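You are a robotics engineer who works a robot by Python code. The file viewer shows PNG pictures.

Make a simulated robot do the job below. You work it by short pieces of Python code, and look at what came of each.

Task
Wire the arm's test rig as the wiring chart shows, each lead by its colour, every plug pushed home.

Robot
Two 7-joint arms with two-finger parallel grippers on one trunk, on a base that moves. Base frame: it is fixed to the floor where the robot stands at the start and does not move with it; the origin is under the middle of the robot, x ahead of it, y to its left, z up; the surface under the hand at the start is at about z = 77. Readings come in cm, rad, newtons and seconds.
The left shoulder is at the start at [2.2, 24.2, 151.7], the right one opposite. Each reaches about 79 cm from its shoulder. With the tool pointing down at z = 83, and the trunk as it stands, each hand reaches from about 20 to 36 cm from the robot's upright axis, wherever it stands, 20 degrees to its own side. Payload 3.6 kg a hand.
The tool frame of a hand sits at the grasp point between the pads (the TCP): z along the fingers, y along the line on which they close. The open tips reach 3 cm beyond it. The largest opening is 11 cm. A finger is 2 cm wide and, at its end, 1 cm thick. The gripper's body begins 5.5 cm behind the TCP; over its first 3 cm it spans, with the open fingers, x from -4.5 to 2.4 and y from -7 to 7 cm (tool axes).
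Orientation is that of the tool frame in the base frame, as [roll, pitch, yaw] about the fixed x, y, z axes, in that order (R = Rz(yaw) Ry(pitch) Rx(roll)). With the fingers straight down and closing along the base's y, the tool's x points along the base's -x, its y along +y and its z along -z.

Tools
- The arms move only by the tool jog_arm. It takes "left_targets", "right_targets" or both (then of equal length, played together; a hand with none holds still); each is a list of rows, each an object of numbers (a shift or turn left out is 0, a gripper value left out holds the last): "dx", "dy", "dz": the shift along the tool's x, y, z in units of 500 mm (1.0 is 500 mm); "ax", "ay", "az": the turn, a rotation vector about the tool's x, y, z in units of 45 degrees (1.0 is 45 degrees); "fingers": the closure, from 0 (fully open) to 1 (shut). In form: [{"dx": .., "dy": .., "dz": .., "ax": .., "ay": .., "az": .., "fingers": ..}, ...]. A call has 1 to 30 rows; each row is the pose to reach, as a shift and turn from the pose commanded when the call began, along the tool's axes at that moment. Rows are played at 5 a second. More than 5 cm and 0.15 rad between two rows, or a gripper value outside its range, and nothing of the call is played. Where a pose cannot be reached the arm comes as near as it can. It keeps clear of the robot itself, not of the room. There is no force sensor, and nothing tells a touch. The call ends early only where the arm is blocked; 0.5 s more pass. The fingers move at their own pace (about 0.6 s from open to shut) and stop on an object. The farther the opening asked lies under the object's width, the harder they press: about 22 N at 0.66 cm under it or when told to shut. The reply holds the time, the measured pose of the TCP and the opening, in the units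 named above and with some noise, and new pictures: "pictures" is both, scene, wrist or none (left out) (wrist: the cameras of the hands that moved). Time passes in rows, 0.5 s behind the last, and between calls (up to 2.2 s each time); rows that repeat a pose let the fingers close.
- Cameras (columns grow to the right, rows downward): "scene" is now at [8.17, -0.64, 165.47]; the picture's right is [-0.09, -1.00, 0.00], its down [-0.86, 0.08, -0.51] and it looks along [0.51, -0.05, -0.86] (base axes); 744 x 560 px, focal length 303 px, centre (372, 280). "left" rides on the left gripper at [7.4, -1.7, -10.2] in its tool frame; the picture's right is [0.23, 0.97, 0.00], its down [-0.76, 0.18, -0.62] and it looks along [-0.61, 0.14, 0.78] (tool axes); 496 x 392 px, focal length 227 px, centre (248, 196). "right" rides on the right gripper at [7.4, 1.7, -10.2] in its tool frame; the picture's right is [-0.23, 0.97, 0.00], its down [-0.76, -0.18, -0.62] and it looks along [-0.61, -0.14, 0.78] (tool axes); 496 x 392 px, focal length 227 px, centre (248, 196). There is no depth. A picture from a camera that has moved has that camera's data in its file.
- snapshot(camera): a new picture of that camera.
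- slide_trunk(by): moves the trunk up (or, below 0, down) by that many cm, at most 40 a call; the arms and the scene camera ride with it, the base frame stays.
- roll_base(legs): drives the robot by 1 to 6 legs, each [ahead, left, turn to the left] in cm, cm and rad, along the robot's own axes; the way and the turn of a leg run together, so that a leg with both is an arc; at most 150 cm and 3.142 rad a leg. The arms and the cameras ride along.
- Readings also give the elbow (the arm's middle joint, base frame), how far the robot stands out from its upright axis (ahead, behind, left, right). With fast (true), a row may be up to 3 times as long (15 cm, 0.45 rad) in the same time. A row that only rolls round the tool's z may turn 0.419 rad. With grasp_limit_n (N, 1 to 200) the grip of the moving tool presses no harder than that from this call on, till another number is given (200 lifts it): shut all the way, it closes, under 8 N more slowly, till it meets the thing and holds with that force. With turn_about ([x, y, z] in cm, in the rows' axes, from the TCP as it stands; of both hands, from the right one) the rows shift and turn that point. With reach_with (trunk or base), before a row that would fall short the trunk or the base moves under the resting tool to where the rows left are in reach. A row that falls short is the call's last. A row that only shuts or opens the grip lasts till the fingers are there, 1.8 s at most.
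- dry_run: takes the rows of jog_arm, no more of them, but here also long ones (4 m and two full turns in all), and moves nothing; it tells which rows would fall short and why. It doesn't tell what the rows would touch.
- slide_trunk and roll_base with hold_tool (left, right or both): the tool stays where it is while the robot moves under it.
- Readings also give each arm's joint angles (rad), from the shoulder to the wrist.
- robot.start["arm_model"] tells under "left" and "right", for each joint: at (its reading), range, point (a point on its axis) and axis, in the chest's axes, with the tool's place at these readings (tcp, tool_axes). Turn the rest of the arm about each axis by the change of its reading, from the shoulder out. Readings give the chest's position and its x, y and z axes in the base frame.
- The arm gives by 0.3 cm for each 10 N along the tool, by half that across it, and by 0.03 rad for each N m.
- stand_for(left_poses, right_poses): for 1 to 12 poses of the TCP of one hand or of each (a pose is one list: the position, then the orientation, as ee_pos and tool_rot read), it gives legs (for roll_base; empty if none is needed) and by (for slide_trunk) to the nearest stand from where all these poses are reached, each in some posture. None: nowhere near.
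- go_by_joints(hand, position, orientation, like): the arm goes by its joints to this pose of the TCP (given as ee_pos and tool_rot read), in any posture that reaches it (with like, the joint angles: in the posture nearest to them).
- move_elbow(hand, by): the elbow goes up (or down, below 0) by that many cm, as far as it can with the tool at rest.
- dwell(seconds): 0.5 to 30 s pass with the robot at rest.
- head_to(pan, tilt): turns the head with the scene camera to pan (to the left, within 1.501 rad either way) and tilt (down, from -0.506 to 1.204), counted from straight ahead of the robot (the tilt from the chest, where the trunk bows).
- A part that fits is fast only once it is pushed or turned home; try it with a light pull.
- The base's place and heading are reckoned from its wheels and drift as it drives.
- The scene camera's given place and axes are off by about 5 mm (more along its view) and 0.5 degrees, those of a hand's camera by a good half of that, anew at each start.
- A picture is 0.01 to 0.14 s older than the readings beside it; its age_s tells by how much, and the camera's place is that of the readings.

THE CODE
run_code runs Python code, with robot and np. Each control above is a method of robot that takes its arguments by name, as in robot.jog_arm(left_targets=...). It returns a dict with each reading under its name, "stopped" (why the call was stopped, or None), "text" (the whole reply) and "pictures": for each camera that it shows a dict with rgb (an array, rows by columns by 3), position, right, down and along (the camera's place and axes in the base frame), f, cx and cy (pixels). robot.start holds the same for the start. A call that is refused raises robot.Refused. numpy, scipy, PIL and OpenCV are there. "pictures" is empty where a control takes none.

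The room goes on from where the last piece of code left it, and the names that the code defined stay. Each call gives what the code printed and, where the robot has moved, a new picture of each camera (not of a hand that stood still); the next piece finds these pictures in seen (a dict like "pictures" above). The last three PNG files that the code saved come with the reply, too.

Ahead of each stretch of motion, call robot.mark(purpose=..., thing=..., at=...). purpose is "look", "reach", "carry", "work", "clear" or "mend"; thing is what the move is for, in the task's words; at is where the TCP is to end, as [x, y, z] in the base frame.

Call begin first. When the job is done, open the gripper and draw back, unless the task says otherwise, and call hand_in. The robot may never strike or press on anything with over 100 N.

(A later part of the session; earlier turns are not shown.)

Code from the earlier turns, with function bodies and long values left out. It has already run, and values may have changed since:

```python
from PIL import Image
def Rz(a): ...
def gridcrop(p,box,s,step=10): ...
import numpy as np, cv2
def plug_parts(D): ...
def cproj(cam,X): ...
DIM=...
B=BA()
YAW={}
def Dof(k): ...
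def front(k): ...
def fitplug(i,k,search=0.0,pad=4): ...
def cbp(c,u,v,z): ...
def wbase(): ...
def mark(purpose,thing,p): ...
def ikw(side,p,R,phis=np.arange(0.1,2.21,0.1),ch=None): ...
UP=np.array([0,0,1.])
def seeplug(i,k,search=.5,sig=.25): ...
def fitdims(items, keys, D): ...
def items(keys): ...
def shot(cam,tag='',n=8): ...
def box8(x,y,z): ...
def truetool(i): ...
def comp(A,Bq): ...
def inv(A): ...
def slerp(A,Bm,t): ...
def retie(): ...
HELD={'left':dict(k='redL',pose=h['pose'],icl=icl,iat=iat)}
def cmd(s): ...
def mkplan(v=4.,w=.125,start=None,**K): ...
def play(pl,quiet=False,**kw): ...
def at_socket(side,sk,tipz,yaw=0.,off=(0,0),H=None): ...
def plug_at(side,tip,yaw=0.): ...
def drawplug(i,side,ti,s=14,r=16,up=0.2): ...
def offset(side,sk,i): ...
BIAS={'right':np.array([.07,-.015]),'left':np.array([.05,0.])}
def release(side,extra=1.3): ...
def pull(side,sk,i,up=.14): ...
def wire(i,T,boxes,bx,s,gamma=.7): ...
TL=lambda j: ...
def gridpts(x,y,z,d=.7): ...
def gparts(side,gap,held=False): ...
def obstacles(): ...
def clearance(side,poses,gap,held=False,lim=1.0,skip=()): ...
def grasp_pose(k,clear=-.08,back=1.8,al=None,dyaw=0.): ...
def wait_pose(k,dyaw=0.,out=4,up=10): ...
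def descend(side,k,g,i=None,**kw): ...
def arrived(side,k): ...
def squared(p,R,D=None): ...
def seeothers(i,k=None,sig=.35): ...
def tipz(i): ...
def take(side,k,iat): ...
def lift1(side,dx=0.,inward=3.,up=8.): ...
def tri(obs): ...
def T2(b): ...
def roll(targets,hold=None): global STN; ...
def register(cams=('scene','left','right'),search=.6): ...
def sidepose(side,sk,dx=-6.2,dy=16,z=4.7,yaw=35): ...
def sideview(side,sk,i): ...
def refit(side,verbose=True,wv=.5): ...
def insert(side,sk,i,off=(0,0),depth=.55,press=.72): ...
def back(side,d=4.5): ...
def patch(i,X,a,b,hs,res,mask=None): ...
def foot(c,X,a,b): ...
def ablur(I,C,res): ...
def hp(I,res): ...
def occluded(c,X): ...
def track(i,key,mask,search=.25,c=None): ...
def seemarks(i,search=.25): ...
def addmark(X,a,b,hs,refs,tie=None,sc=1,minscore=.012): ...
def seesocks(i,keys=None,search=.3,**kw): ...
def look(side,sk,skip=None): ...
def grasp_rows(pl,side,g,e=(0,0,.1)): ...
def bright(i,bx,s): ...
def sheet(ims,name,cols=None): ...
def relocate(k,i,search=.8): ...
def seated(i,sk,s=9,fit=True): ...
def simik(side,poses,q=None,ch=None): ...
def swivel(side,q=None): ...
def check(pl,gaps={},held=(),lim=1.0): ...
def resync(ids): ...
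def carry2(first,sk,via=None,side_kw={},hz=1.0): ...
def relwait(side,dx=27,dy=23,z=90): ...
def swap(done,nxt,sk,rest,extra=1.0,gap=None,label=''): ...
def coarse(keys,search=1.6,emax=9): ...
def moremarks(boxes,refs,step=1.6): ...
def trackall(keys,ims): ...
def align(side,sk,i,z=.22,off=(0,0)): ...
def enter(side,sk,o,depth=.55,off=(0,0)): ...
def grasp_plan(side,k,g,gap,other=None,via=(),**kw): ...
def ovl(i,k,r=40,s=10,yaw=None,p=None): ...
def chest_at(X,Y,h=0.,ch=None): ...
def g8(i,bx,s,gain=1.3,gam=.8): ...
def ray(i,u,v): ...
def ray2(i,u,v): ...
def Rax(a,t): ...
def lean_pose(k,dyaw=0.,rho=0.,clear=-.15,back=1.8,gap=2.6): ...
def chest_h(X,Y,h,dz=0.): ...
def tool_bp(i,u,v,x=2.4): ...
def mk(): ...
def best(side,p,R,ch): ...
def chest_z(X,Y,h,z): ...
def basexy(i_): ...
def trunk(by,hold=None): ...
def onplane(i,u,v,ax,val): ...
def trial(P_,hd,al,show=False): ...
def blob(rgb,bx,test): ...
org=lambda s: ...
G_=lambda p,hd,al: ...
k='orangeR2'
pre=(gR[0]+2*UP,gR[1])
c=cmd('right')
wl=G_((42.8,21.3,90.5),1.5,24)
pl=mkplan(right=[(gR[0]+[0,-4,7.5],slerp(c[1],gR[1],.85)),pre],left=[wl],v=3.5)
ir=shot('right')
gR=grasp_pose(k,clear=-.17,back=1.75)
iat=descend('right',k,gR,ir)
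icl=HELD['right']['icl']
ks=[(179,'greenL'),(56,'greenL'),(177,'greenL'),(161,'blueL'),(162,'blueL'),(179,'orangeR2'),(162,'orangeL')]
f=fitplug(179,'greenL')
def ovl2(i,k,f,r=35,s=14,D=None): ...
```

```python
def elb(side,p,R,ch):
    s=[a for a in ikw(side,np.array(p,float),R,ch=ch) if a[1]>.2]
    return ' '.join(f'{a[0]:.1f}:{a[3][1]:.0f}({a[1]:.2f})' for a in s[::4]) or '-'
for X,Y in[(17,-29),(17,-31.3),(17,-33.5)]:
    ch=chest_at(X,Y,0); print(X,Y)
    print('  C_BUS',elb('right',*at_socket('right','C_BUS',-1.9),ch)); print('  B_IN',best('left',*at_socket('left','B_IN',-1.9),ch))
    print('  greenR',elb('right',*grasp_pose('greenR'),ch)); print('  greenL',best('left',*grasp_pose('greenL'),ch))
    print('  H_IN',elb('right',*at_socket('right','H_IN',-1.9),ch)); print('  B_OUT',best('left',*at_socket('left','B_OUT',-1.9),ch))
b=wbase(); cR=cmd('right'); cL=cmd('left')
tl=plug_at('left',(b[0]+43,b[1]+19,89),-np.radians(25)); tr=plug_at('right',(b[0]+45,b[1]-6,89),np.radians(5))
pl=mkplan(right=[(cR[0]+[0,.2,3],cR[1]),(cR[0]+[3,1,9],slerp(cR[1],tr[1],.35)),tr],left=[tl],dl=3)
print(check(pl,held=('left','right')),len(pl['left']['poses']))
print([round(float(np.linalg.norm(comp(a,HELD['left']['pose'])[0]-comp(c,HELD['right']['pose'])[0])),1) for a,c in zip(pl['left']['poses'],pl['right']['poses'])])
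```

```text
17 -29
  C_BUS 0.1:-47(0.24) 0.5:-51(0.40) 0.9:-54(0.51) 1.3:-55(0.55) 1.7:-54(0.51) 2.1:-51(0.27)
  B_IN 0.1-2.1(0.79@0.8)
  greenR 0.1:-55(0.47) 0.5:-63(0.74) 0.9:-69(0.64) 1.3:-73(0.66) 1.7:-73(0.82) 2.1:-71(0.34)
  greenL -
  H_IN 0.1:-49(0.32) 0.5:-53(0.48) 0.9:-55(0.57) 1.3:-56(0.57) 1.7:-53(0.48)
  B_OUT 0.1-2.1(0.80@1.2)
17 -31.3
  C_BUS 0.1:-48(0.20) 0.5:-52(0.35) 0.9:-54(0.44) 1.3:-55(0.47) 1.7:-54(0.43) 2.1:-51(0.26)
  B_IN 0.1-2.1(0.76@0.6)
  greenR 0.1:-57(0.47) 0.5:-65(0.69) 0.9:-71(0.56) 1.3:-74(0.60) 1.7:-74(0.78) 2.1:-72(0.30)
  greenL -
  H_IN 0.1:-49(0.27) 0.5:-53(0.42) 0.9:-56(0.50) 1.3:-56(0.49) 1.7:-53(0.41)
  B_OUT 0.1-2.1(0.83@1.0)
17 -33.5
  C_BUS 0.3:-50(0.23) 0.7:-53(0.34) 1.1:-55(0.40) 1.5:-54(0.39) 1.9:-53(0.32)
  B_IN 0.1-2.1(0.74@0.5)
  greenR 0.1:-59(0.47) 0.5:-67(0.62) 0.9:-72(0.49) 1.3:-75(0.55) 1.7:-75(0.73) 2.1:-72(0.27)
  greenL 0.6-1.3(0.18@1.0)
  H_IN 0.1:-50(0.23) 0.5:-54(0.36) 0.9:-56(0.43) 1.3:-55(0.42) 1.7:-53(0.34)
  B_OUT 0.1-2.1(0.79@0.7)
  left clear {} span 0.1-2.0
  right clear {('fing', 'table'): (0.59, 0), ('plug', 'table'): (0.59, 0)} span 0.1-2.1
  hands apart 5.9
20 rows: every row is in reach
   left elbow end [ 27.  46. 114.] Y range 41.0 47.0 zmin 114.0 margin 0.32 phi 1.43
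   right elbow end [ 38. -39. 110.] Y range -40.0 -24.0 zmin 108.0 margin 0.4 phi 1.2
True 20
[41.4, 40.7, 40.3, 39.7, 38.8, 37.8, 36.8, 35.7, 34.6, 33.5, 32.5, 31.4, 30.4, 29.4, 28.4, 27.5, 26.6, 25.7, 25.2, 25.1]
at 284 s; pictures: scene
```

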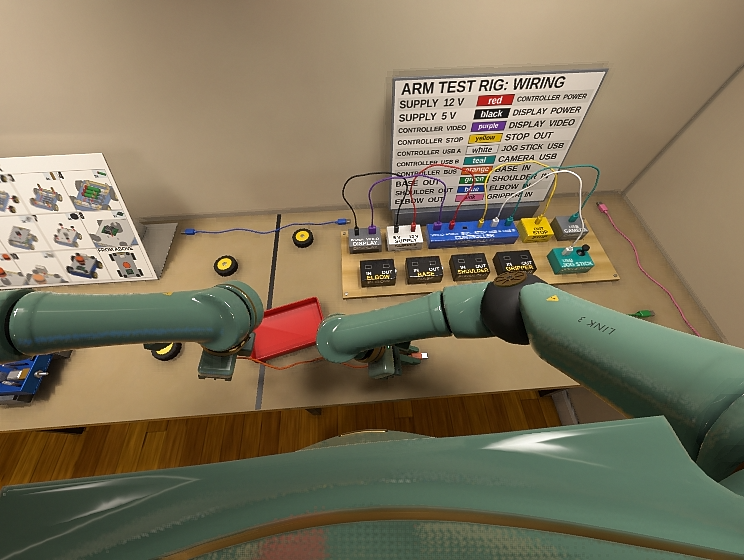

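```python
for X,Y in[(16,-34),(16,-35.5),(17,-35.5)]:
    ch=chest_at(X,Y,0); print(X,Y)
    print('  C_BUS',elb('right',*at_socket('right','C_BUS',-1.9),ch)); print('  B_IN',best('left',*at_socket('left','B_IN',-1.9),ch))
    print('  greenR',elb('right',*grasp_pose('greenR'),ch)); print('  greenL',[best('left',*grasp_pose('greenL',dyaw=d),ch) for d in(0,-.12,-.22)])
    print('  H_IN',elb('right',*at_socket('right','H_IN',-1.9),ch)); print('  B_OUT',best('left',*at_socket('left','B_OUT',-1.9),ch))
```

```text
16 -34
  C_BUS 0.4:-51(0.23) 0.8:-53(0.32) 1.2:-54(0.36) 1.6:-53(0.34) 2.0:-52(0.26)
  B_IN 0.1-2.1(0.77@0.6)
  greenR 0.1:-60(0.47) 0.5:-67(0.61) 0.9:-72(0.49) 1.3:-75(0.55) 1.7:-75(0.73) 2.1:-72(0.27)
  greenL ['0.6-1.4(0.18@1.0)', '0.4-1.5(0.22@1.0)', '0.3-1.6(0.25@0.9)']
  H_IN 0.1:-50(0.20) 0.5:-54(0.34) 0.9:-55(0.40) 1.3:-55(0.40) 1.7:-53(0.32)
  B_OUT 0.1-2.1(0.82@0.8)
16 -35.5
  C_BUS 0.5:-51(0.21) 0.9:-53(0.28) 1.3:-54(0.30) 1.7:-53(0.27)
  B_IN 0.1-2.1(0.76@0.6)
  greenR 0.1:-61(0.47) 0.5:-68(0.56) 0.9:-73(0.44) 1.3:-76(0.52) 1.7:-75(0.69) 2.1:-72(0.25)
  greenL ['0.3-1.7(0.24@1.0)', '0.2-1.8(0.27@1.0)', '0.1-1.8(0.30@1.0)']
  H_IN 0.2:-51(0.21) 0.6:-54(0.31) 1.0:-55(0.36) 1.4:-55(0.33) 1.8:-52(0.24)
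  B_OUT 0.1-2.1(0.80@0.7)
17 -35.5
  C_BUS 0.4:-51(0.21) 0.8:-54(0.29) 1.2:-54(0.33) 1.6:-54(0.30) 2.0:-52(0.22)
  B_IN 0.1-2.1(0.73@0.5)
  greenR 0.1:-61(0.48) 0.5:-68(0.54) 0.9:-73(0.42) 1.3:-76(0.50) 1.7:-76(0.68) 2.1:-72(0.24)
  greenL ['0.3-1.7(0.26@1.0)', '0.2-1.8(0.28@1.1)', '0.1-1.8(0.31@1.1)']
  H_IN 0.2:-52(0.22) 0.6:-55(0.33) 1.0:-56(0.37) 1.4:-55(0.34) 1.8:-52(0.24)
  B_OUT 0.1-2.1(0.77@0.6)
at 284 s; pictures: none, as the robot has not moved
```

```python
tl=plug_at('left',(b[0]+43,b[1]+21,89),-np.radians(25)); tr=plug_at('right',(b[0]+45,b[1]-3,89),np.radians(3))
pl=mkplan(right=[(cR[0]+[0,.2,3],cR[1]),(cR[0]+[3,1,9],slerp(cR[1],tr[1],.35)),tr],left=[tl],dl=3)
assert check(pl,held=('left','right'))
mark('carry','orange lead',tr[0]); play(pl)
r=roll([(16.8,-34.4,0)])
j,out=coarse(['greenR','pinkR','pinkL','greenL'])
for f in out:
    if f['e']<8: B.obs[(j,f['k'])]=(*f['uv'],.4)
B.solve(it=4,cov=False,verbose=False)
ids=register(('left','right'),.4); resync(ids)
```

```text
left clear {} span 0.1-2.0
  right clear {('fing', 'table'): (0.6, 0), ('plug', 'table'): (0.6, 0)} span 0.1-2.1
  hands apart 5.9
20 rows: every row is in reach
   left elbow end [ 26.  47. 116.] Y range 41.0 48.0 zmin 116.0 margin 0.32 phi 1.49
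   right elbow end [ 40. -36. 109.] Y range -37.0 -24.0 zmin 108.0 margin 0.4 phi 1.17
left at [53.48 18.76 93.89] err [-0.03  0.27 -0.09] [ 0.001 -0.004 -0.003] gap 1.39 q [ 0.61  1.09 -1.24  2.16  0.45 -0.89  1.2 ] elb [ 26.  48. 116.] t 288.2
right at [55.02 -6.42 93.64] err [-0.28  0.14  0.03] [-0.003 -0.005  0.001] gap 1.38 q [ 0.87  0.38 -1.55  1.94  0.61 -1.85  2.11] elb [ 39. -36. 109.] t 288.2
legs [[3.92, -31.0, -0.02]] base [ 16.328 -34.303  -0.01 ] t 290.6
greenR [-0.09 -0.07] 0.0 4.4 [ 46 113  53]
pinkR [-0.13 -0.09] 0.02 3.4 [133  68  79]
pinkL [-0.07 -0.12] 0.02 3.8 [206 112 133]
greenL [ 0.   -0.13] -0.01 6.1 [ 97 158 100]
st [-0.603 -0.536  0.167] [0.052 0.065 0.001] base [ 16.384 -34.303  -0.008] [(183, 29, np.float64(0.06)), (184, 35, np.float64(0.04))]
at 291 s; pictures: scene, right, left
```

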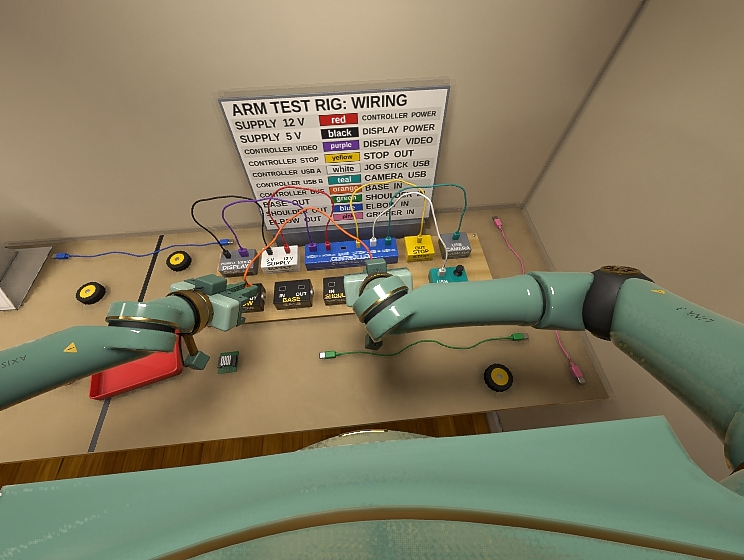

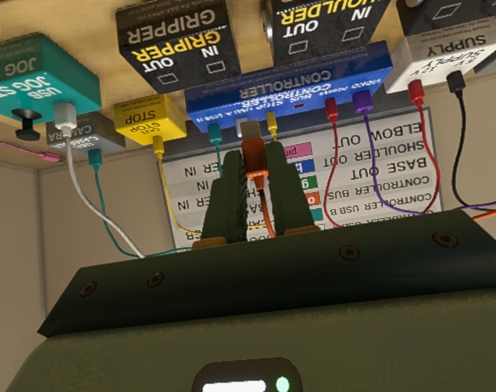

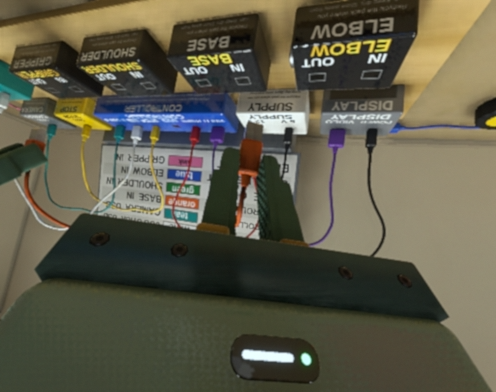

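```python
pl,hov=carry2('right','C_BUS',side_kw=dict(dx=-8.5,dy=15.5,z=5.5))
ok=check(pl,held=('left','right'))
print(clearance('right',[at_socket('right','C_BUS',-1.2)],1.4,False,1.5),clearance('right',[at_socket('right','C_BUS',-1.2)],2.3,False,1.5))
assert ok
mark('carry','orange lead to CONTROLLER BUS',hov[0]); play(pl)
i,o,R=look('right','C_BUS',skip=())
j=sideview('right','C_BUS',i)
```

```text
left clear {} span 0.1-2.1
  right clear {('plug', 'boxC'): (0.99, 6)} span 0.3-2.1
  hands apart 8.6
7 rows: every row is in reach
   left elbow end [ 36.  13. 115.] Y range 13.0 16.0 zmin 115.0 margin 0.36 phi 1.48
   right elbow end [ 46. -56. 112.] Y range -67.0 -56.0 zmin 109.0 margin 0.41 phi 1.32
{('fing', 'boxC'): (0.61, 0), ('fing', 'plugC_POW'): (1.16, 0), ('fing', 'plugC_STOP'): (1.19, 0)} {('fing', 'boxC'): (0.61, 0), ('fing', 'plugC_POW'): (0.89, 0), ('fing', 'plugC_STOP'): (0.9, 0)}
left at [ 64.84 -15.49  92.25] err [-0.03  0.06 -0.08] [-0.002  0.     0.004] gap 1.39 q [ 0.82  0.93 -1.34  1.86  0.7  -0.69  0.83] elb [ 36.  13. 115.] t 293.0
right at [ 72.89 -32.33  87.85] err [-0.14  0.01  0.38] [-0.    -0.002 -0.001] gap 1.38 q [ 1.01  0.02 -1.6   1.08  0.53 -1.25  1.85] elb [ 46. -56. 112.] t 293.0
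185 tip-socket [-0.047 -0.029  1.346] axis [ 0.002 -0.   ] yaw -0.002 n 1 15 res [0.04 0.14] cmd-true [ 0.128  0.007 -0.344]
side n 20 px per cm in X [5.1 3. ] now [-0.048 -0.029  1.346]
at 293 s; pictures: scene, right, left, a.png
```

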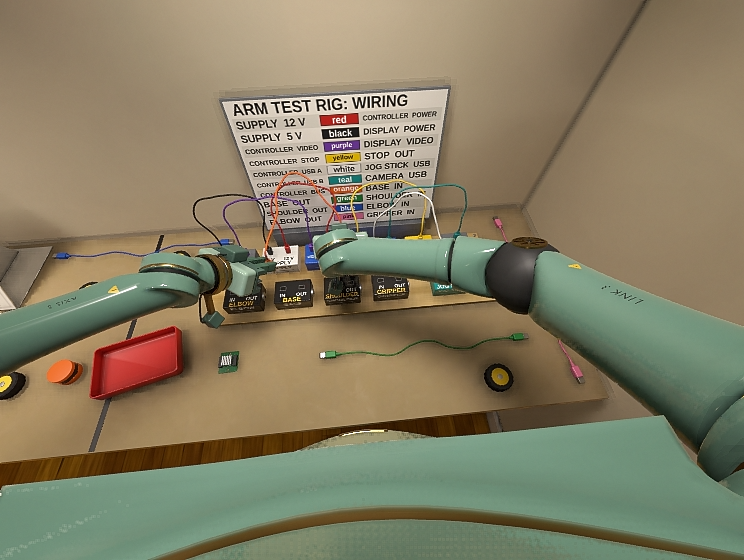

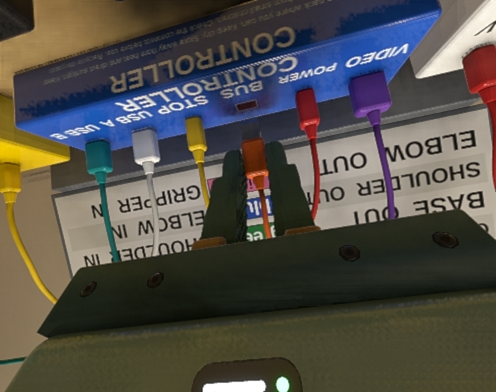

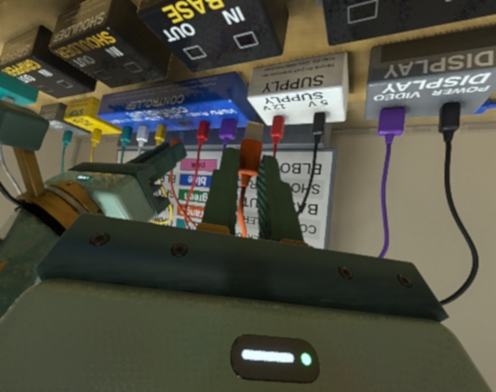

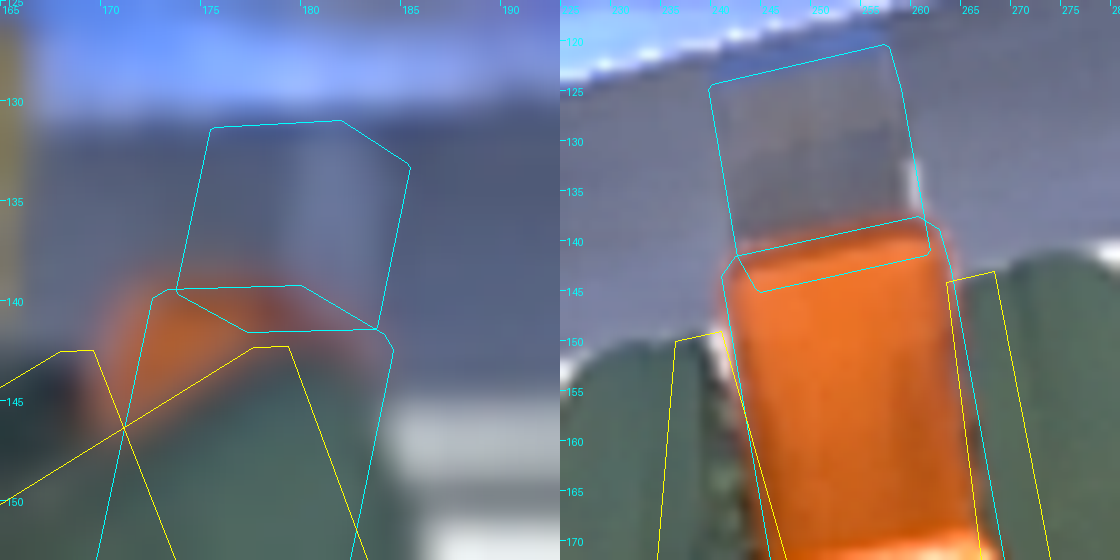

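```python
def wire(i,D,p,R,bx,s,gain=1.3):
    c=B.cam(i); im=np.array(g8(i,bx,s,gain))
    for (x0,x1,w,t,col) in((-D['L'],0,D['W'],D['T'],(0,0,255)),(0,D['nl'],D['nw'],D['nt'],(255,0,0))):
        V=box8((x0,x1),(-w/2,w/2),(-t/2,t/2))[0]; U=(cproj(c,V@R.T+p)-bx[:2])*s-.5
        for a in range(8):
            for b2 in range(a):
                if np.sum(np.abs(V[a]-V[b2])>.01)==1: cv2.line(im,tuple(np.round(U[a]).astype(int)),tuple(np.round(U[b2]).astype(int)),col,1,cv2.LINE_AA)
    return Image.fromarray(im)
ims=[]
for T_,nt in((1.04,.75),(1.2,.8),(1.36,.8)):
    D=dict(DIM['bus'],T=T_,nt=nt,W=1.39); R=Rz(YAW['greenL'])
    # pin the top-front-left of the body to the picture
    top=cbp(B.cam(179),160.7,43.3,B['zt'][0]+T_); p=top-UP*T_/2
    ims.append(wire(179,D,p,R,(142,10,182,76),15)); print(T_,p.round(2),front('greenL').round(2))
sheet(ims,'a.png',3)
```

```text
1.04 [ 49.36 -26.92  77.58] [ 49.39 -26.6   77.58]
1.2 [ 49.29 -26.76  77.66] [ 49.39 -26.6   77.58]
1.36 [ 49.21 -26.6   77.74] [ 49.39 -26.6   77.58]
at 293 s; pictures: a.png
```

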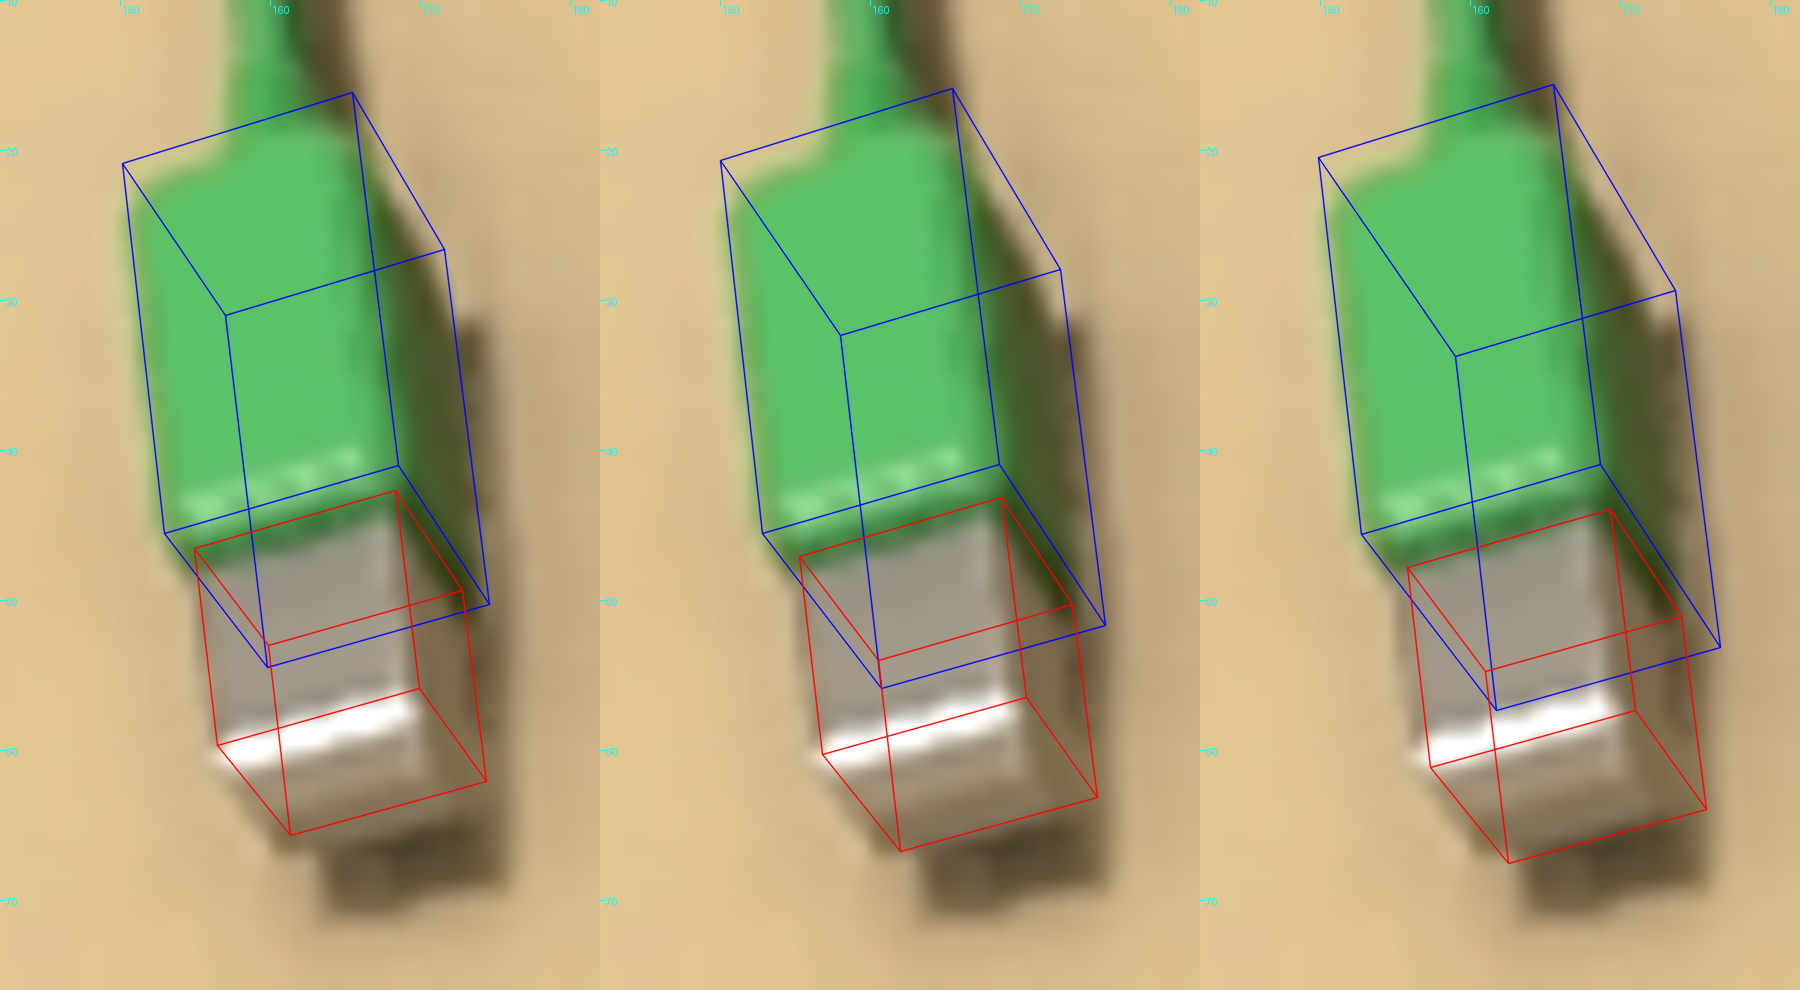

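```python
def lum(i,bx,s,lo=2,hi=98):
    g=B.cam(i)['rgb'].astype(float)@[.299,.587,.114]; sub=g[bx[1]:bx[3],bx[0]:bx[2]]; a,b_=np.percentile(sub,[lo,hi]); g=np.clip((g-a)/(b_-a),0,1)*255
    return np.array(gridcrop(np.dstack([g]*3).astype(np.uint8),bx,s,5))
def wire2(im,i,D,p,R,bx,s):
    c=B.cam(i); im=im.copy()
    for (x0,x1,w,t,col) in((-D['L'],0,D['W'],D['T'],(255,255,0)),(0,D['nl'],D['nw'],D['nt'],(255,0,0))):
        V=box8((x0,x1),(-w/2,w/2),(-t/2,t/2))[0]; U=(cproj(c,V@R.T+p)-bx[:2])*s-.5
        for a in range(8):
            for b2 in range(a):
                if np.sum(np.abs(V[a]-V[b2])>.01)==1: cv2.line(im,tuple(np.round(U[a]).astype(int)),tuple(np.round(U[b2]).astype(int)),col,1,cv2.LINE_AA)
    return Image.fromarray(im)
p,R=comp(truetool(i),HELD['right']['pose']); bx=(166,129,190,149); im=lum(j,bx,36,3,88)
sheet([Image.fromarray(im),wire2(im,j,DIM['bus'],p,R,bx,36)],'a.png')
c=B.cam(j); print([(cproj(c,p+d*.5)-cproj(c,p-d*.5)).round(1) for d in np.eye(3)],c['p'].round(1))
g=c['rgb'].astype(float)@[.299,.587,.114]; print(np.arange(170,188)); print(g[133:138,170:188].round(0))
```

```text
[array([5.1, 2.9]), array([ 5.6, -0.2]), array([-1.4,  7. ])] [53.2 -9.6 94.1]
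[170 171 172 173 174 175 176 177 178 179 180 181 182 183 184 185 186 187]
[[48. 48. 46. 46. 46. 46. 47. 48. 48. 52. 61. 64. 61. 55. 48. 43. 44. 45.]
 [49. 49. 49. 47. 47. 47. 47. 48. 49. 54. 62. 64. 62. 57. 51. 46. 44. 45.]
 [52. 51. 50. 48. 48. 47. 48. 48. 49. 56. 63. 65. 63. 58. 50. 47. 46. 47.]
 [54. 52. 51. 50. 49. 48. 49. 48. 49. 57. 63. 63. 63. 58. 49. 47. 48. 48.]
 [55. 53. 52. 51. 51. 50. 50. 49. 50. 58. 62. 62. 63. 58. 49. 48. 50. 49.]]
at 293 s; pictures: a.png
```

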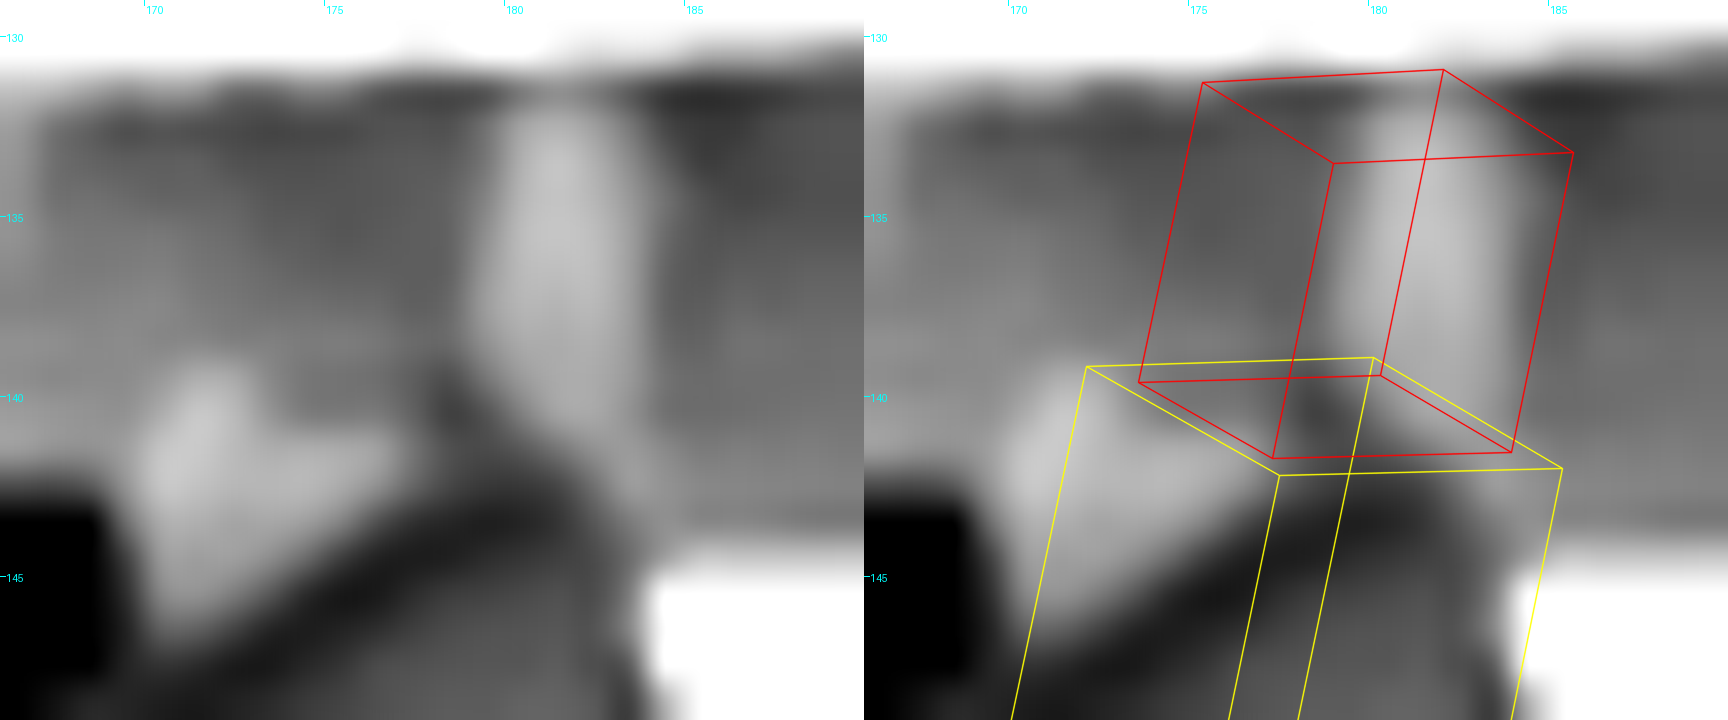

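```python
DIM['bus'].update(T=1.28,nt=.82,nw=1.16); retie()
for key in [q for q in B.obs if isinstance(q[1],str) and q[1][:5] in('green','orang','blueL','blueR','pinkL','pinkR')]:
    i_,k_=key
    if k_=='orangeL2' or key in((181,'greenL'),(180,'greenL'),(179,'greenL')): 
        if k_=='greenL': B.obs.pop(key)
        continue
B.solve(it=3,cov=False,verbose=False)
n=0
for key in [q for q in B.obs if isinstance(q[1],str) and q[1][:5] in('green','orang','blueL','blueR','pinkL','pinkR') and q[1]!='orangeL2']:
    try:
        f=fitplug(*key); old=B.obs[key]
        if np.linalg.norm(f['uv']-old[:2])<1.5: B.obs[key]=(*f['uv'],old[2]); n+=1
    except Exception as e: print(key,e)
B.solve(it=3,cov=False,verbose=False); print(n,B['greenL'],B['orangeR2'])
refit('right'); refit('left')
print(offset('right','C_BUS',i)[0])
p,R=comp(truetool(i),HELD['right']['pose']); im=lum(j,bx,30,3,88)
sheet([wire2(im,j,DIM['bus'],p,R,bx,30),drawplug(i,'right',i,10,36,-.4),drawplug(j,'left',j,10,36,-.4)],'a.png',3)
```

```text
70 [ 49.331 -27.693  77.653] [ 43.344 -15.056  77.668]
right orangeR2 tipz 0.057 0.009 fit [ 0.022 -0.031  0.001] e 7.5 y 0.031 skew -0.001 depth -2.173 axial 3.33
left orangeL2 tipz -0.0 -0.007 fit [-0.042  0.012 -0.006] e 6.6 y 0.013 skew 0.006 depth -2.158 axial 3.7
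[-0.151 -0.027  1.426]
at 293 s; pictures: a.png
```

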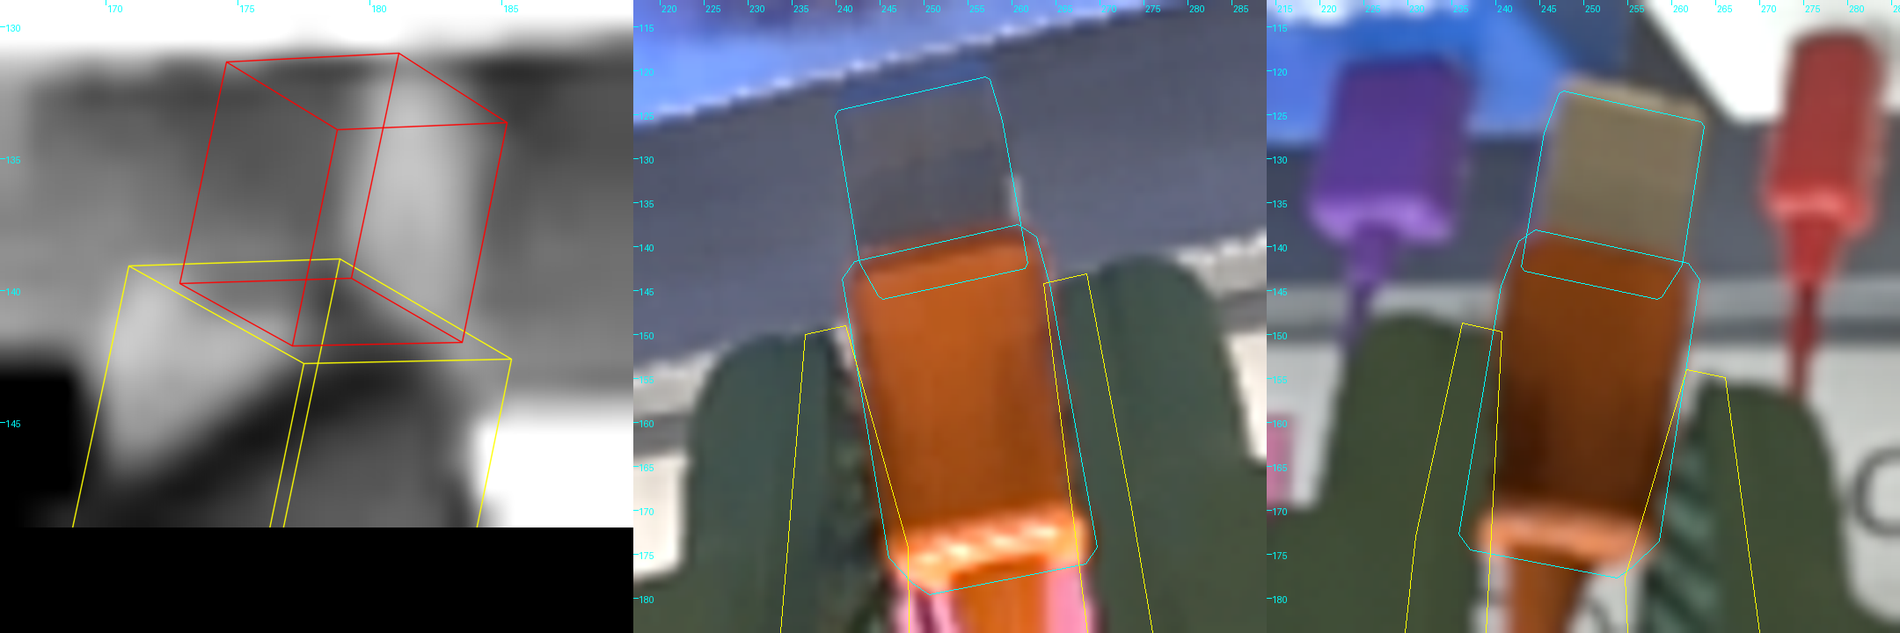

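```python
DIM['bus'].update(nl=1.28)
mark('work','orange lead into CONTROLLER BUS',at_socket('right','C_BUS',-1.28)[0])
i=align('right','C_BUS',i,z=.22)
j=sideview('right','C_BUS',i)
```

```text
187 tip-socket [0.086 0.101 0.234] axis [ 0.002 -0.001] yaw -0.002 n 0 14 res [0.05 0.12] cmd-true [ 0.088 -0.106 -0.356]
side n 24 px per cm in X [5.1 3. ] now [0.086 0.101 0.234]
at 294 s; pictures: scene, right, a.png
```

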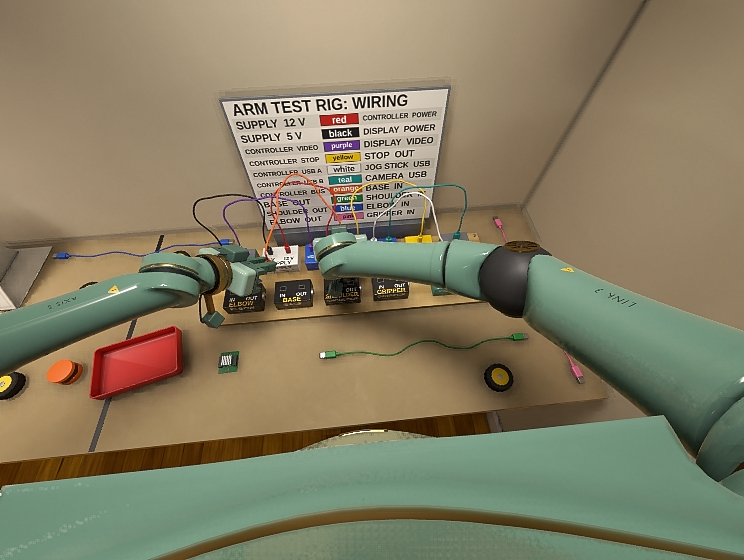

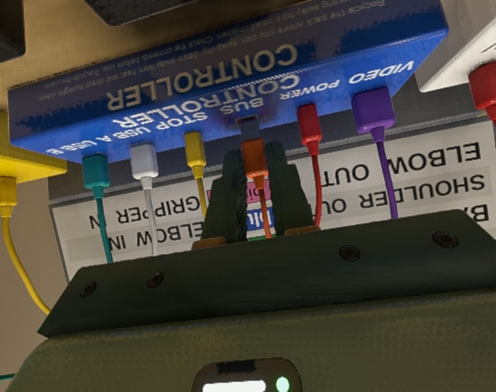

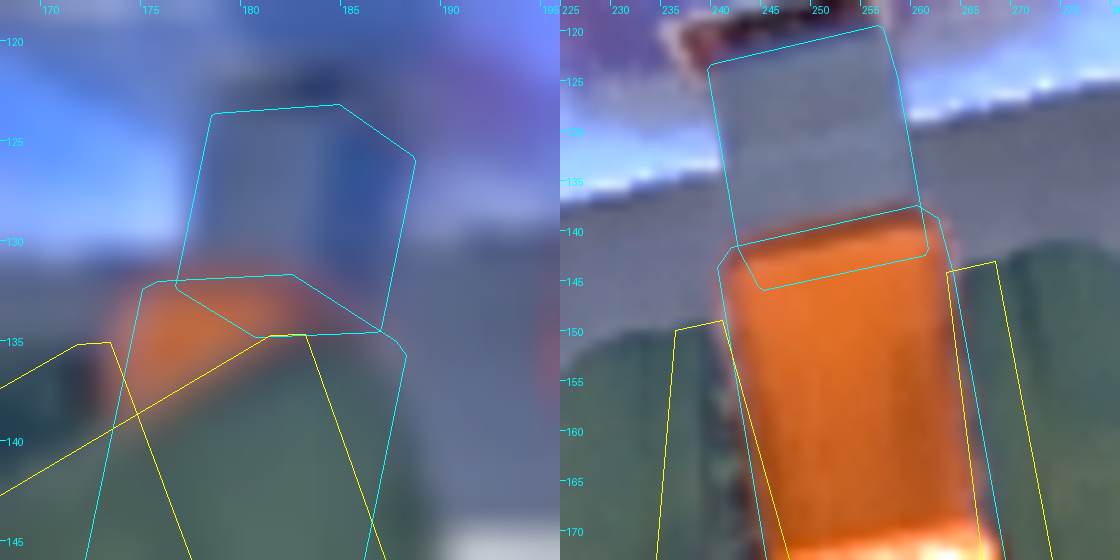

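```python
i,o,ok=insert('right','C_BUS',i,off=(.02,.02))
```

```text
189 tip-socket [ 0.087 -0.    -0.59 ] axis [ 0.003 -0.002] yaw -0.003 n 0 11 res [0.04 0.14] cmd-true [ 0.156 -0.096 -0.317]
190 tip-socket [ 0.142  0.023 -1.269] axis [ 0.016 -0.005] yaw -0.003 n 0 11 res [0.04 0.12] cmd-true [ 0.291 -0.14  -1.028]
191 tip-socket [ 0.138  0.025 -1.273] axis [ 0.007 -0.   ] yaw -0.0 n 0 11 res [0.04 0.12] cmd-true [ 0.026 -0.118 -0.233]
HOME
at 297 s; pictures: scene, right, a.png
```

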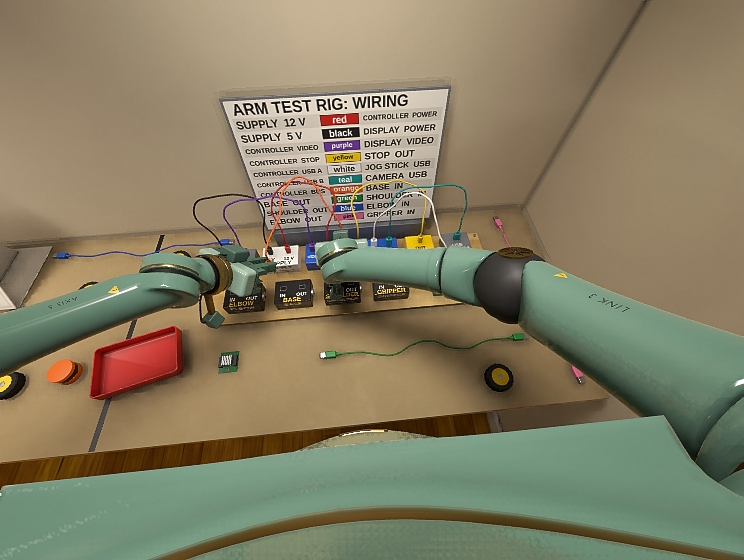

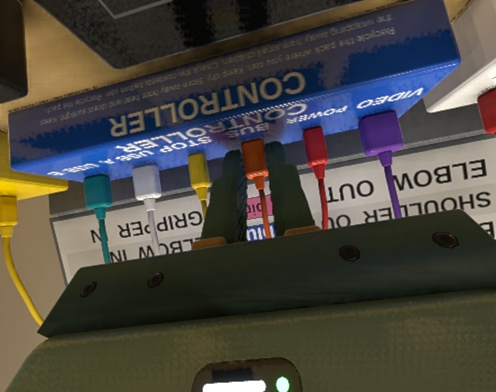

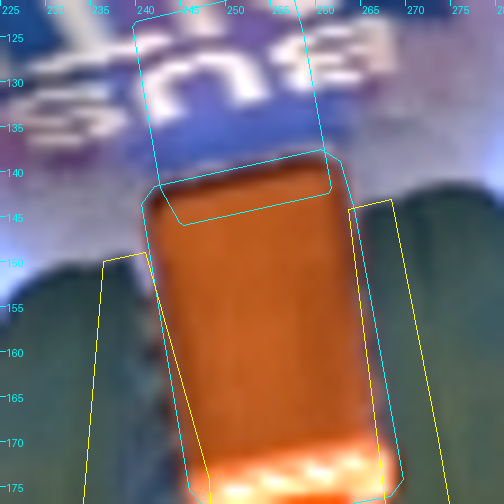

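```python
def swap2(done,nxt,sk,rest,extra=.9,label='',via=None,dry=False,delay=4):
    hov=at_socket(nxt,sk,.9,off=BIAS[nxt])
    def mk():
        bk=back(done); c=cmd(nxt); mid=(bk[0]+[-3.5,0,2.5],slerp(bk[1],rest[1],.2))
        return mkplan(**{done:[bk,mid,rest],nxt:(via or [])+[(hov[0]+[-.6,0,2.6],slerp(c[1],hov[1],.9)),(hov[0]+[-.1,0,.9],hov[1]),hov],'d'+nxt[0]:delay},v=3.5)
    ok=check(mk(),{done:Dof(HELD[done]['k'])['W']+extra},held=(nxt,),lim=1.2)
    if dry: return mk()
    assert ok
    mark('clear',label.split(' to ')[0],rest[0]); release(done,extra); mark('carry',label,hov[0]); play(mk())
    i,o,R=look(nxt,sk,skip=()); return i
rest=plug_at('right',B['B_IN']+[-6,-16.5,6],np.radians(33))
i=swap2('right','left','B_IN',rest,label='orange lead to BASE IN')
j=sideview('left','B_IN',i); seated(j,'C_BUS').save('b.png')
```

```text
left clear {('plug', 'boxBs'): (0.89, 11)} span 0.1-2.1
  right clear {('fing', 'boxC'): (0.7, 0), ('fing', 'plugC_POW'): (1.07, 0), ('fing', 'plugC_STOP'): (0.99, 0), ('fing', 'plugC_BUS'): (0.36, 0)} span 0.1-2.1
  hands apart 8.3
12 rows: every row is in reach
   left elbow end [ 34.   6. 106.] Y range 6.0 13.0 zmin 106.0 margin 0.56 phi 1.05
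   right elbow end [ 44. -71. 113.] Y range -71.0 -55.0 zmin 110.0 margin 0.38 phi 1.41
gap 2.3
left at [ 62.84 -17.35  87.61] err [-0.04  0.19 -0.13] [-0.001  0.003  0.003] gap 1.39 q [ 0.5   0.63 -1.12  1.85  0.31 -1.35  1.63] elb [ 34.   7. 106.] t 300.5
right at [ 57.17 -34.96  92.4 ] err [ 0.08  0.24 -0.07] [ 0.003 -0.004 -0.006] gap 2.3 q [ 1.05  0.48 -1.77  1.97  0.46 -1.25  1.67] elb [ 45. -70. 114.] t 300.5
192 tip-socket [0.058 0.108 0.852] axis [-0.002 -0.001] yaw 0.003 n 5 18 res [0.06 0.15] cmd-true [ 0.059 -0.116  0.061]
side n 18 px per cm in X [-6.4  4. ] now [0.055 0.107 0.853]
at 300 s; pictures: scene, right, left, a.png, b.png
```

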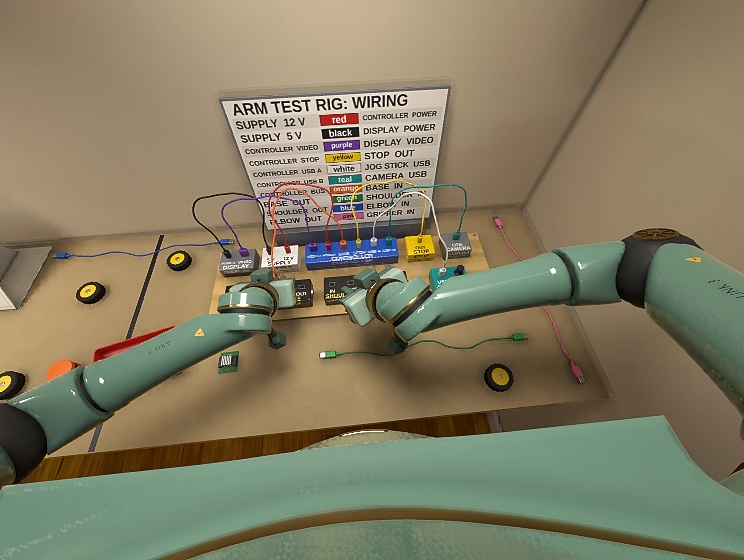

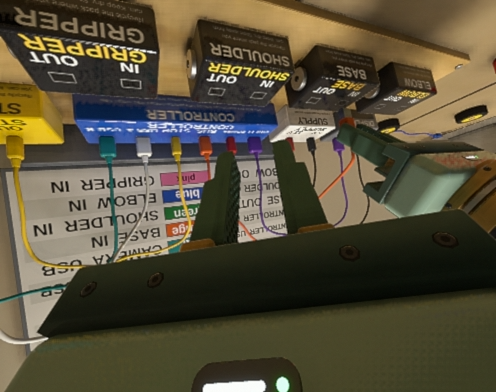

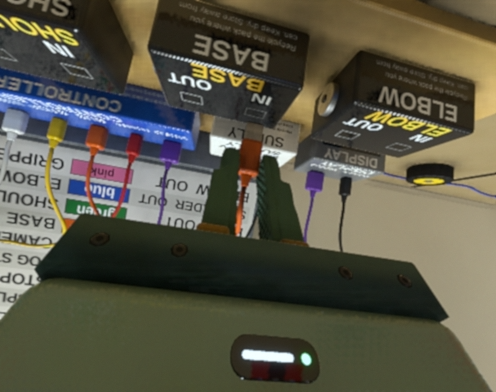

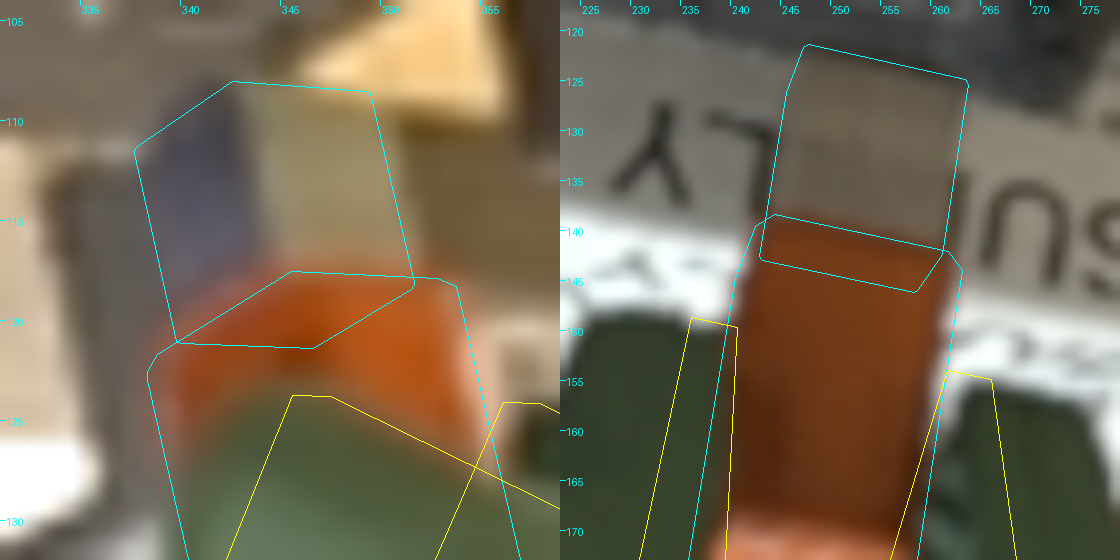

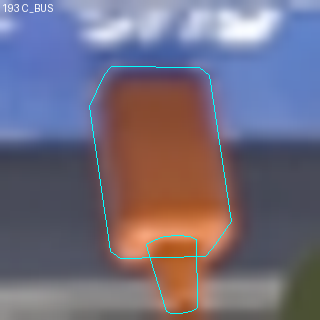

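```python
mark('work','orange lead into BASE IN',at_socket('left','B_IN',-1.28)[0])
i=align('left','B_IN',i,z=.22,off=(-.06,0))
j=sideview('left','B_IN',i)
```

```text
194 tip-socket [ 0.181 -0.072  0.193] axis [-0.003 -0.001] yaw 0.001 n 4 15 res [0.06 0.14] cmd-true [-0.061 -0.044  0.088]
side n 19 px per cm in X [-6.4  4. ] now [ 0.183 -0.072  0.192]
at 301 s; pictures: scene, left, a.png
```

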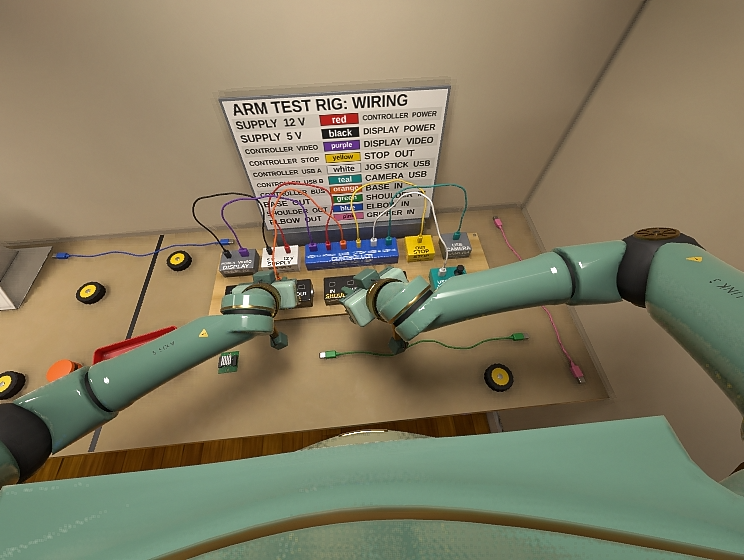

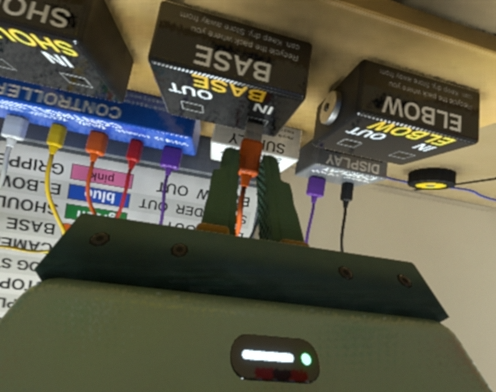

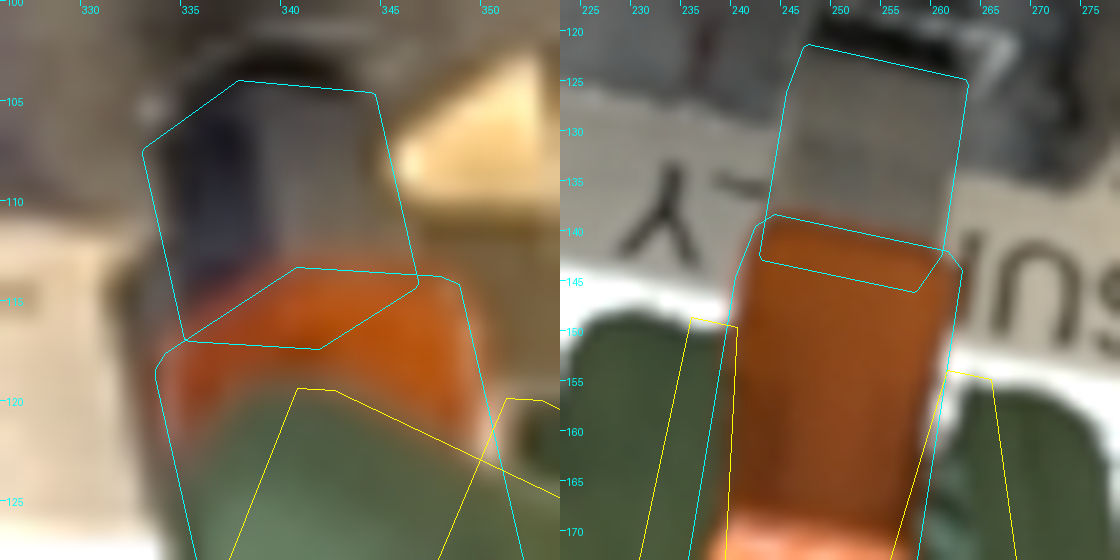

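```python
i,o,ok=insert('left','B_IN',i,off=(-.02,-.025))
```

```text
196 tip-socket [ 0.089 -0.011 -0.471] axis [-0.002 -0.002] yaw 0.002 n 4 12 res [0.06 0.15] cmd-true [ 0.036 -0.064  0.009]
197 tip-socket [ 0.096 -0.018 -1.219] axis [0.011 0.   ] yaw 0.003 n 4 12 res [0.13 0.23] cmd-true [ 0.205 -0.041 -0.634]
198 tip-socket [ 0.101 -0.013 -1.217] axis [-0.    -0.001] yaw 0.001 n 4 11 res [0.08 0.21] cmd-true [-0.137 -0.058  0.199]
HOME
at 304 s; pictures: scene, left, a.png
```

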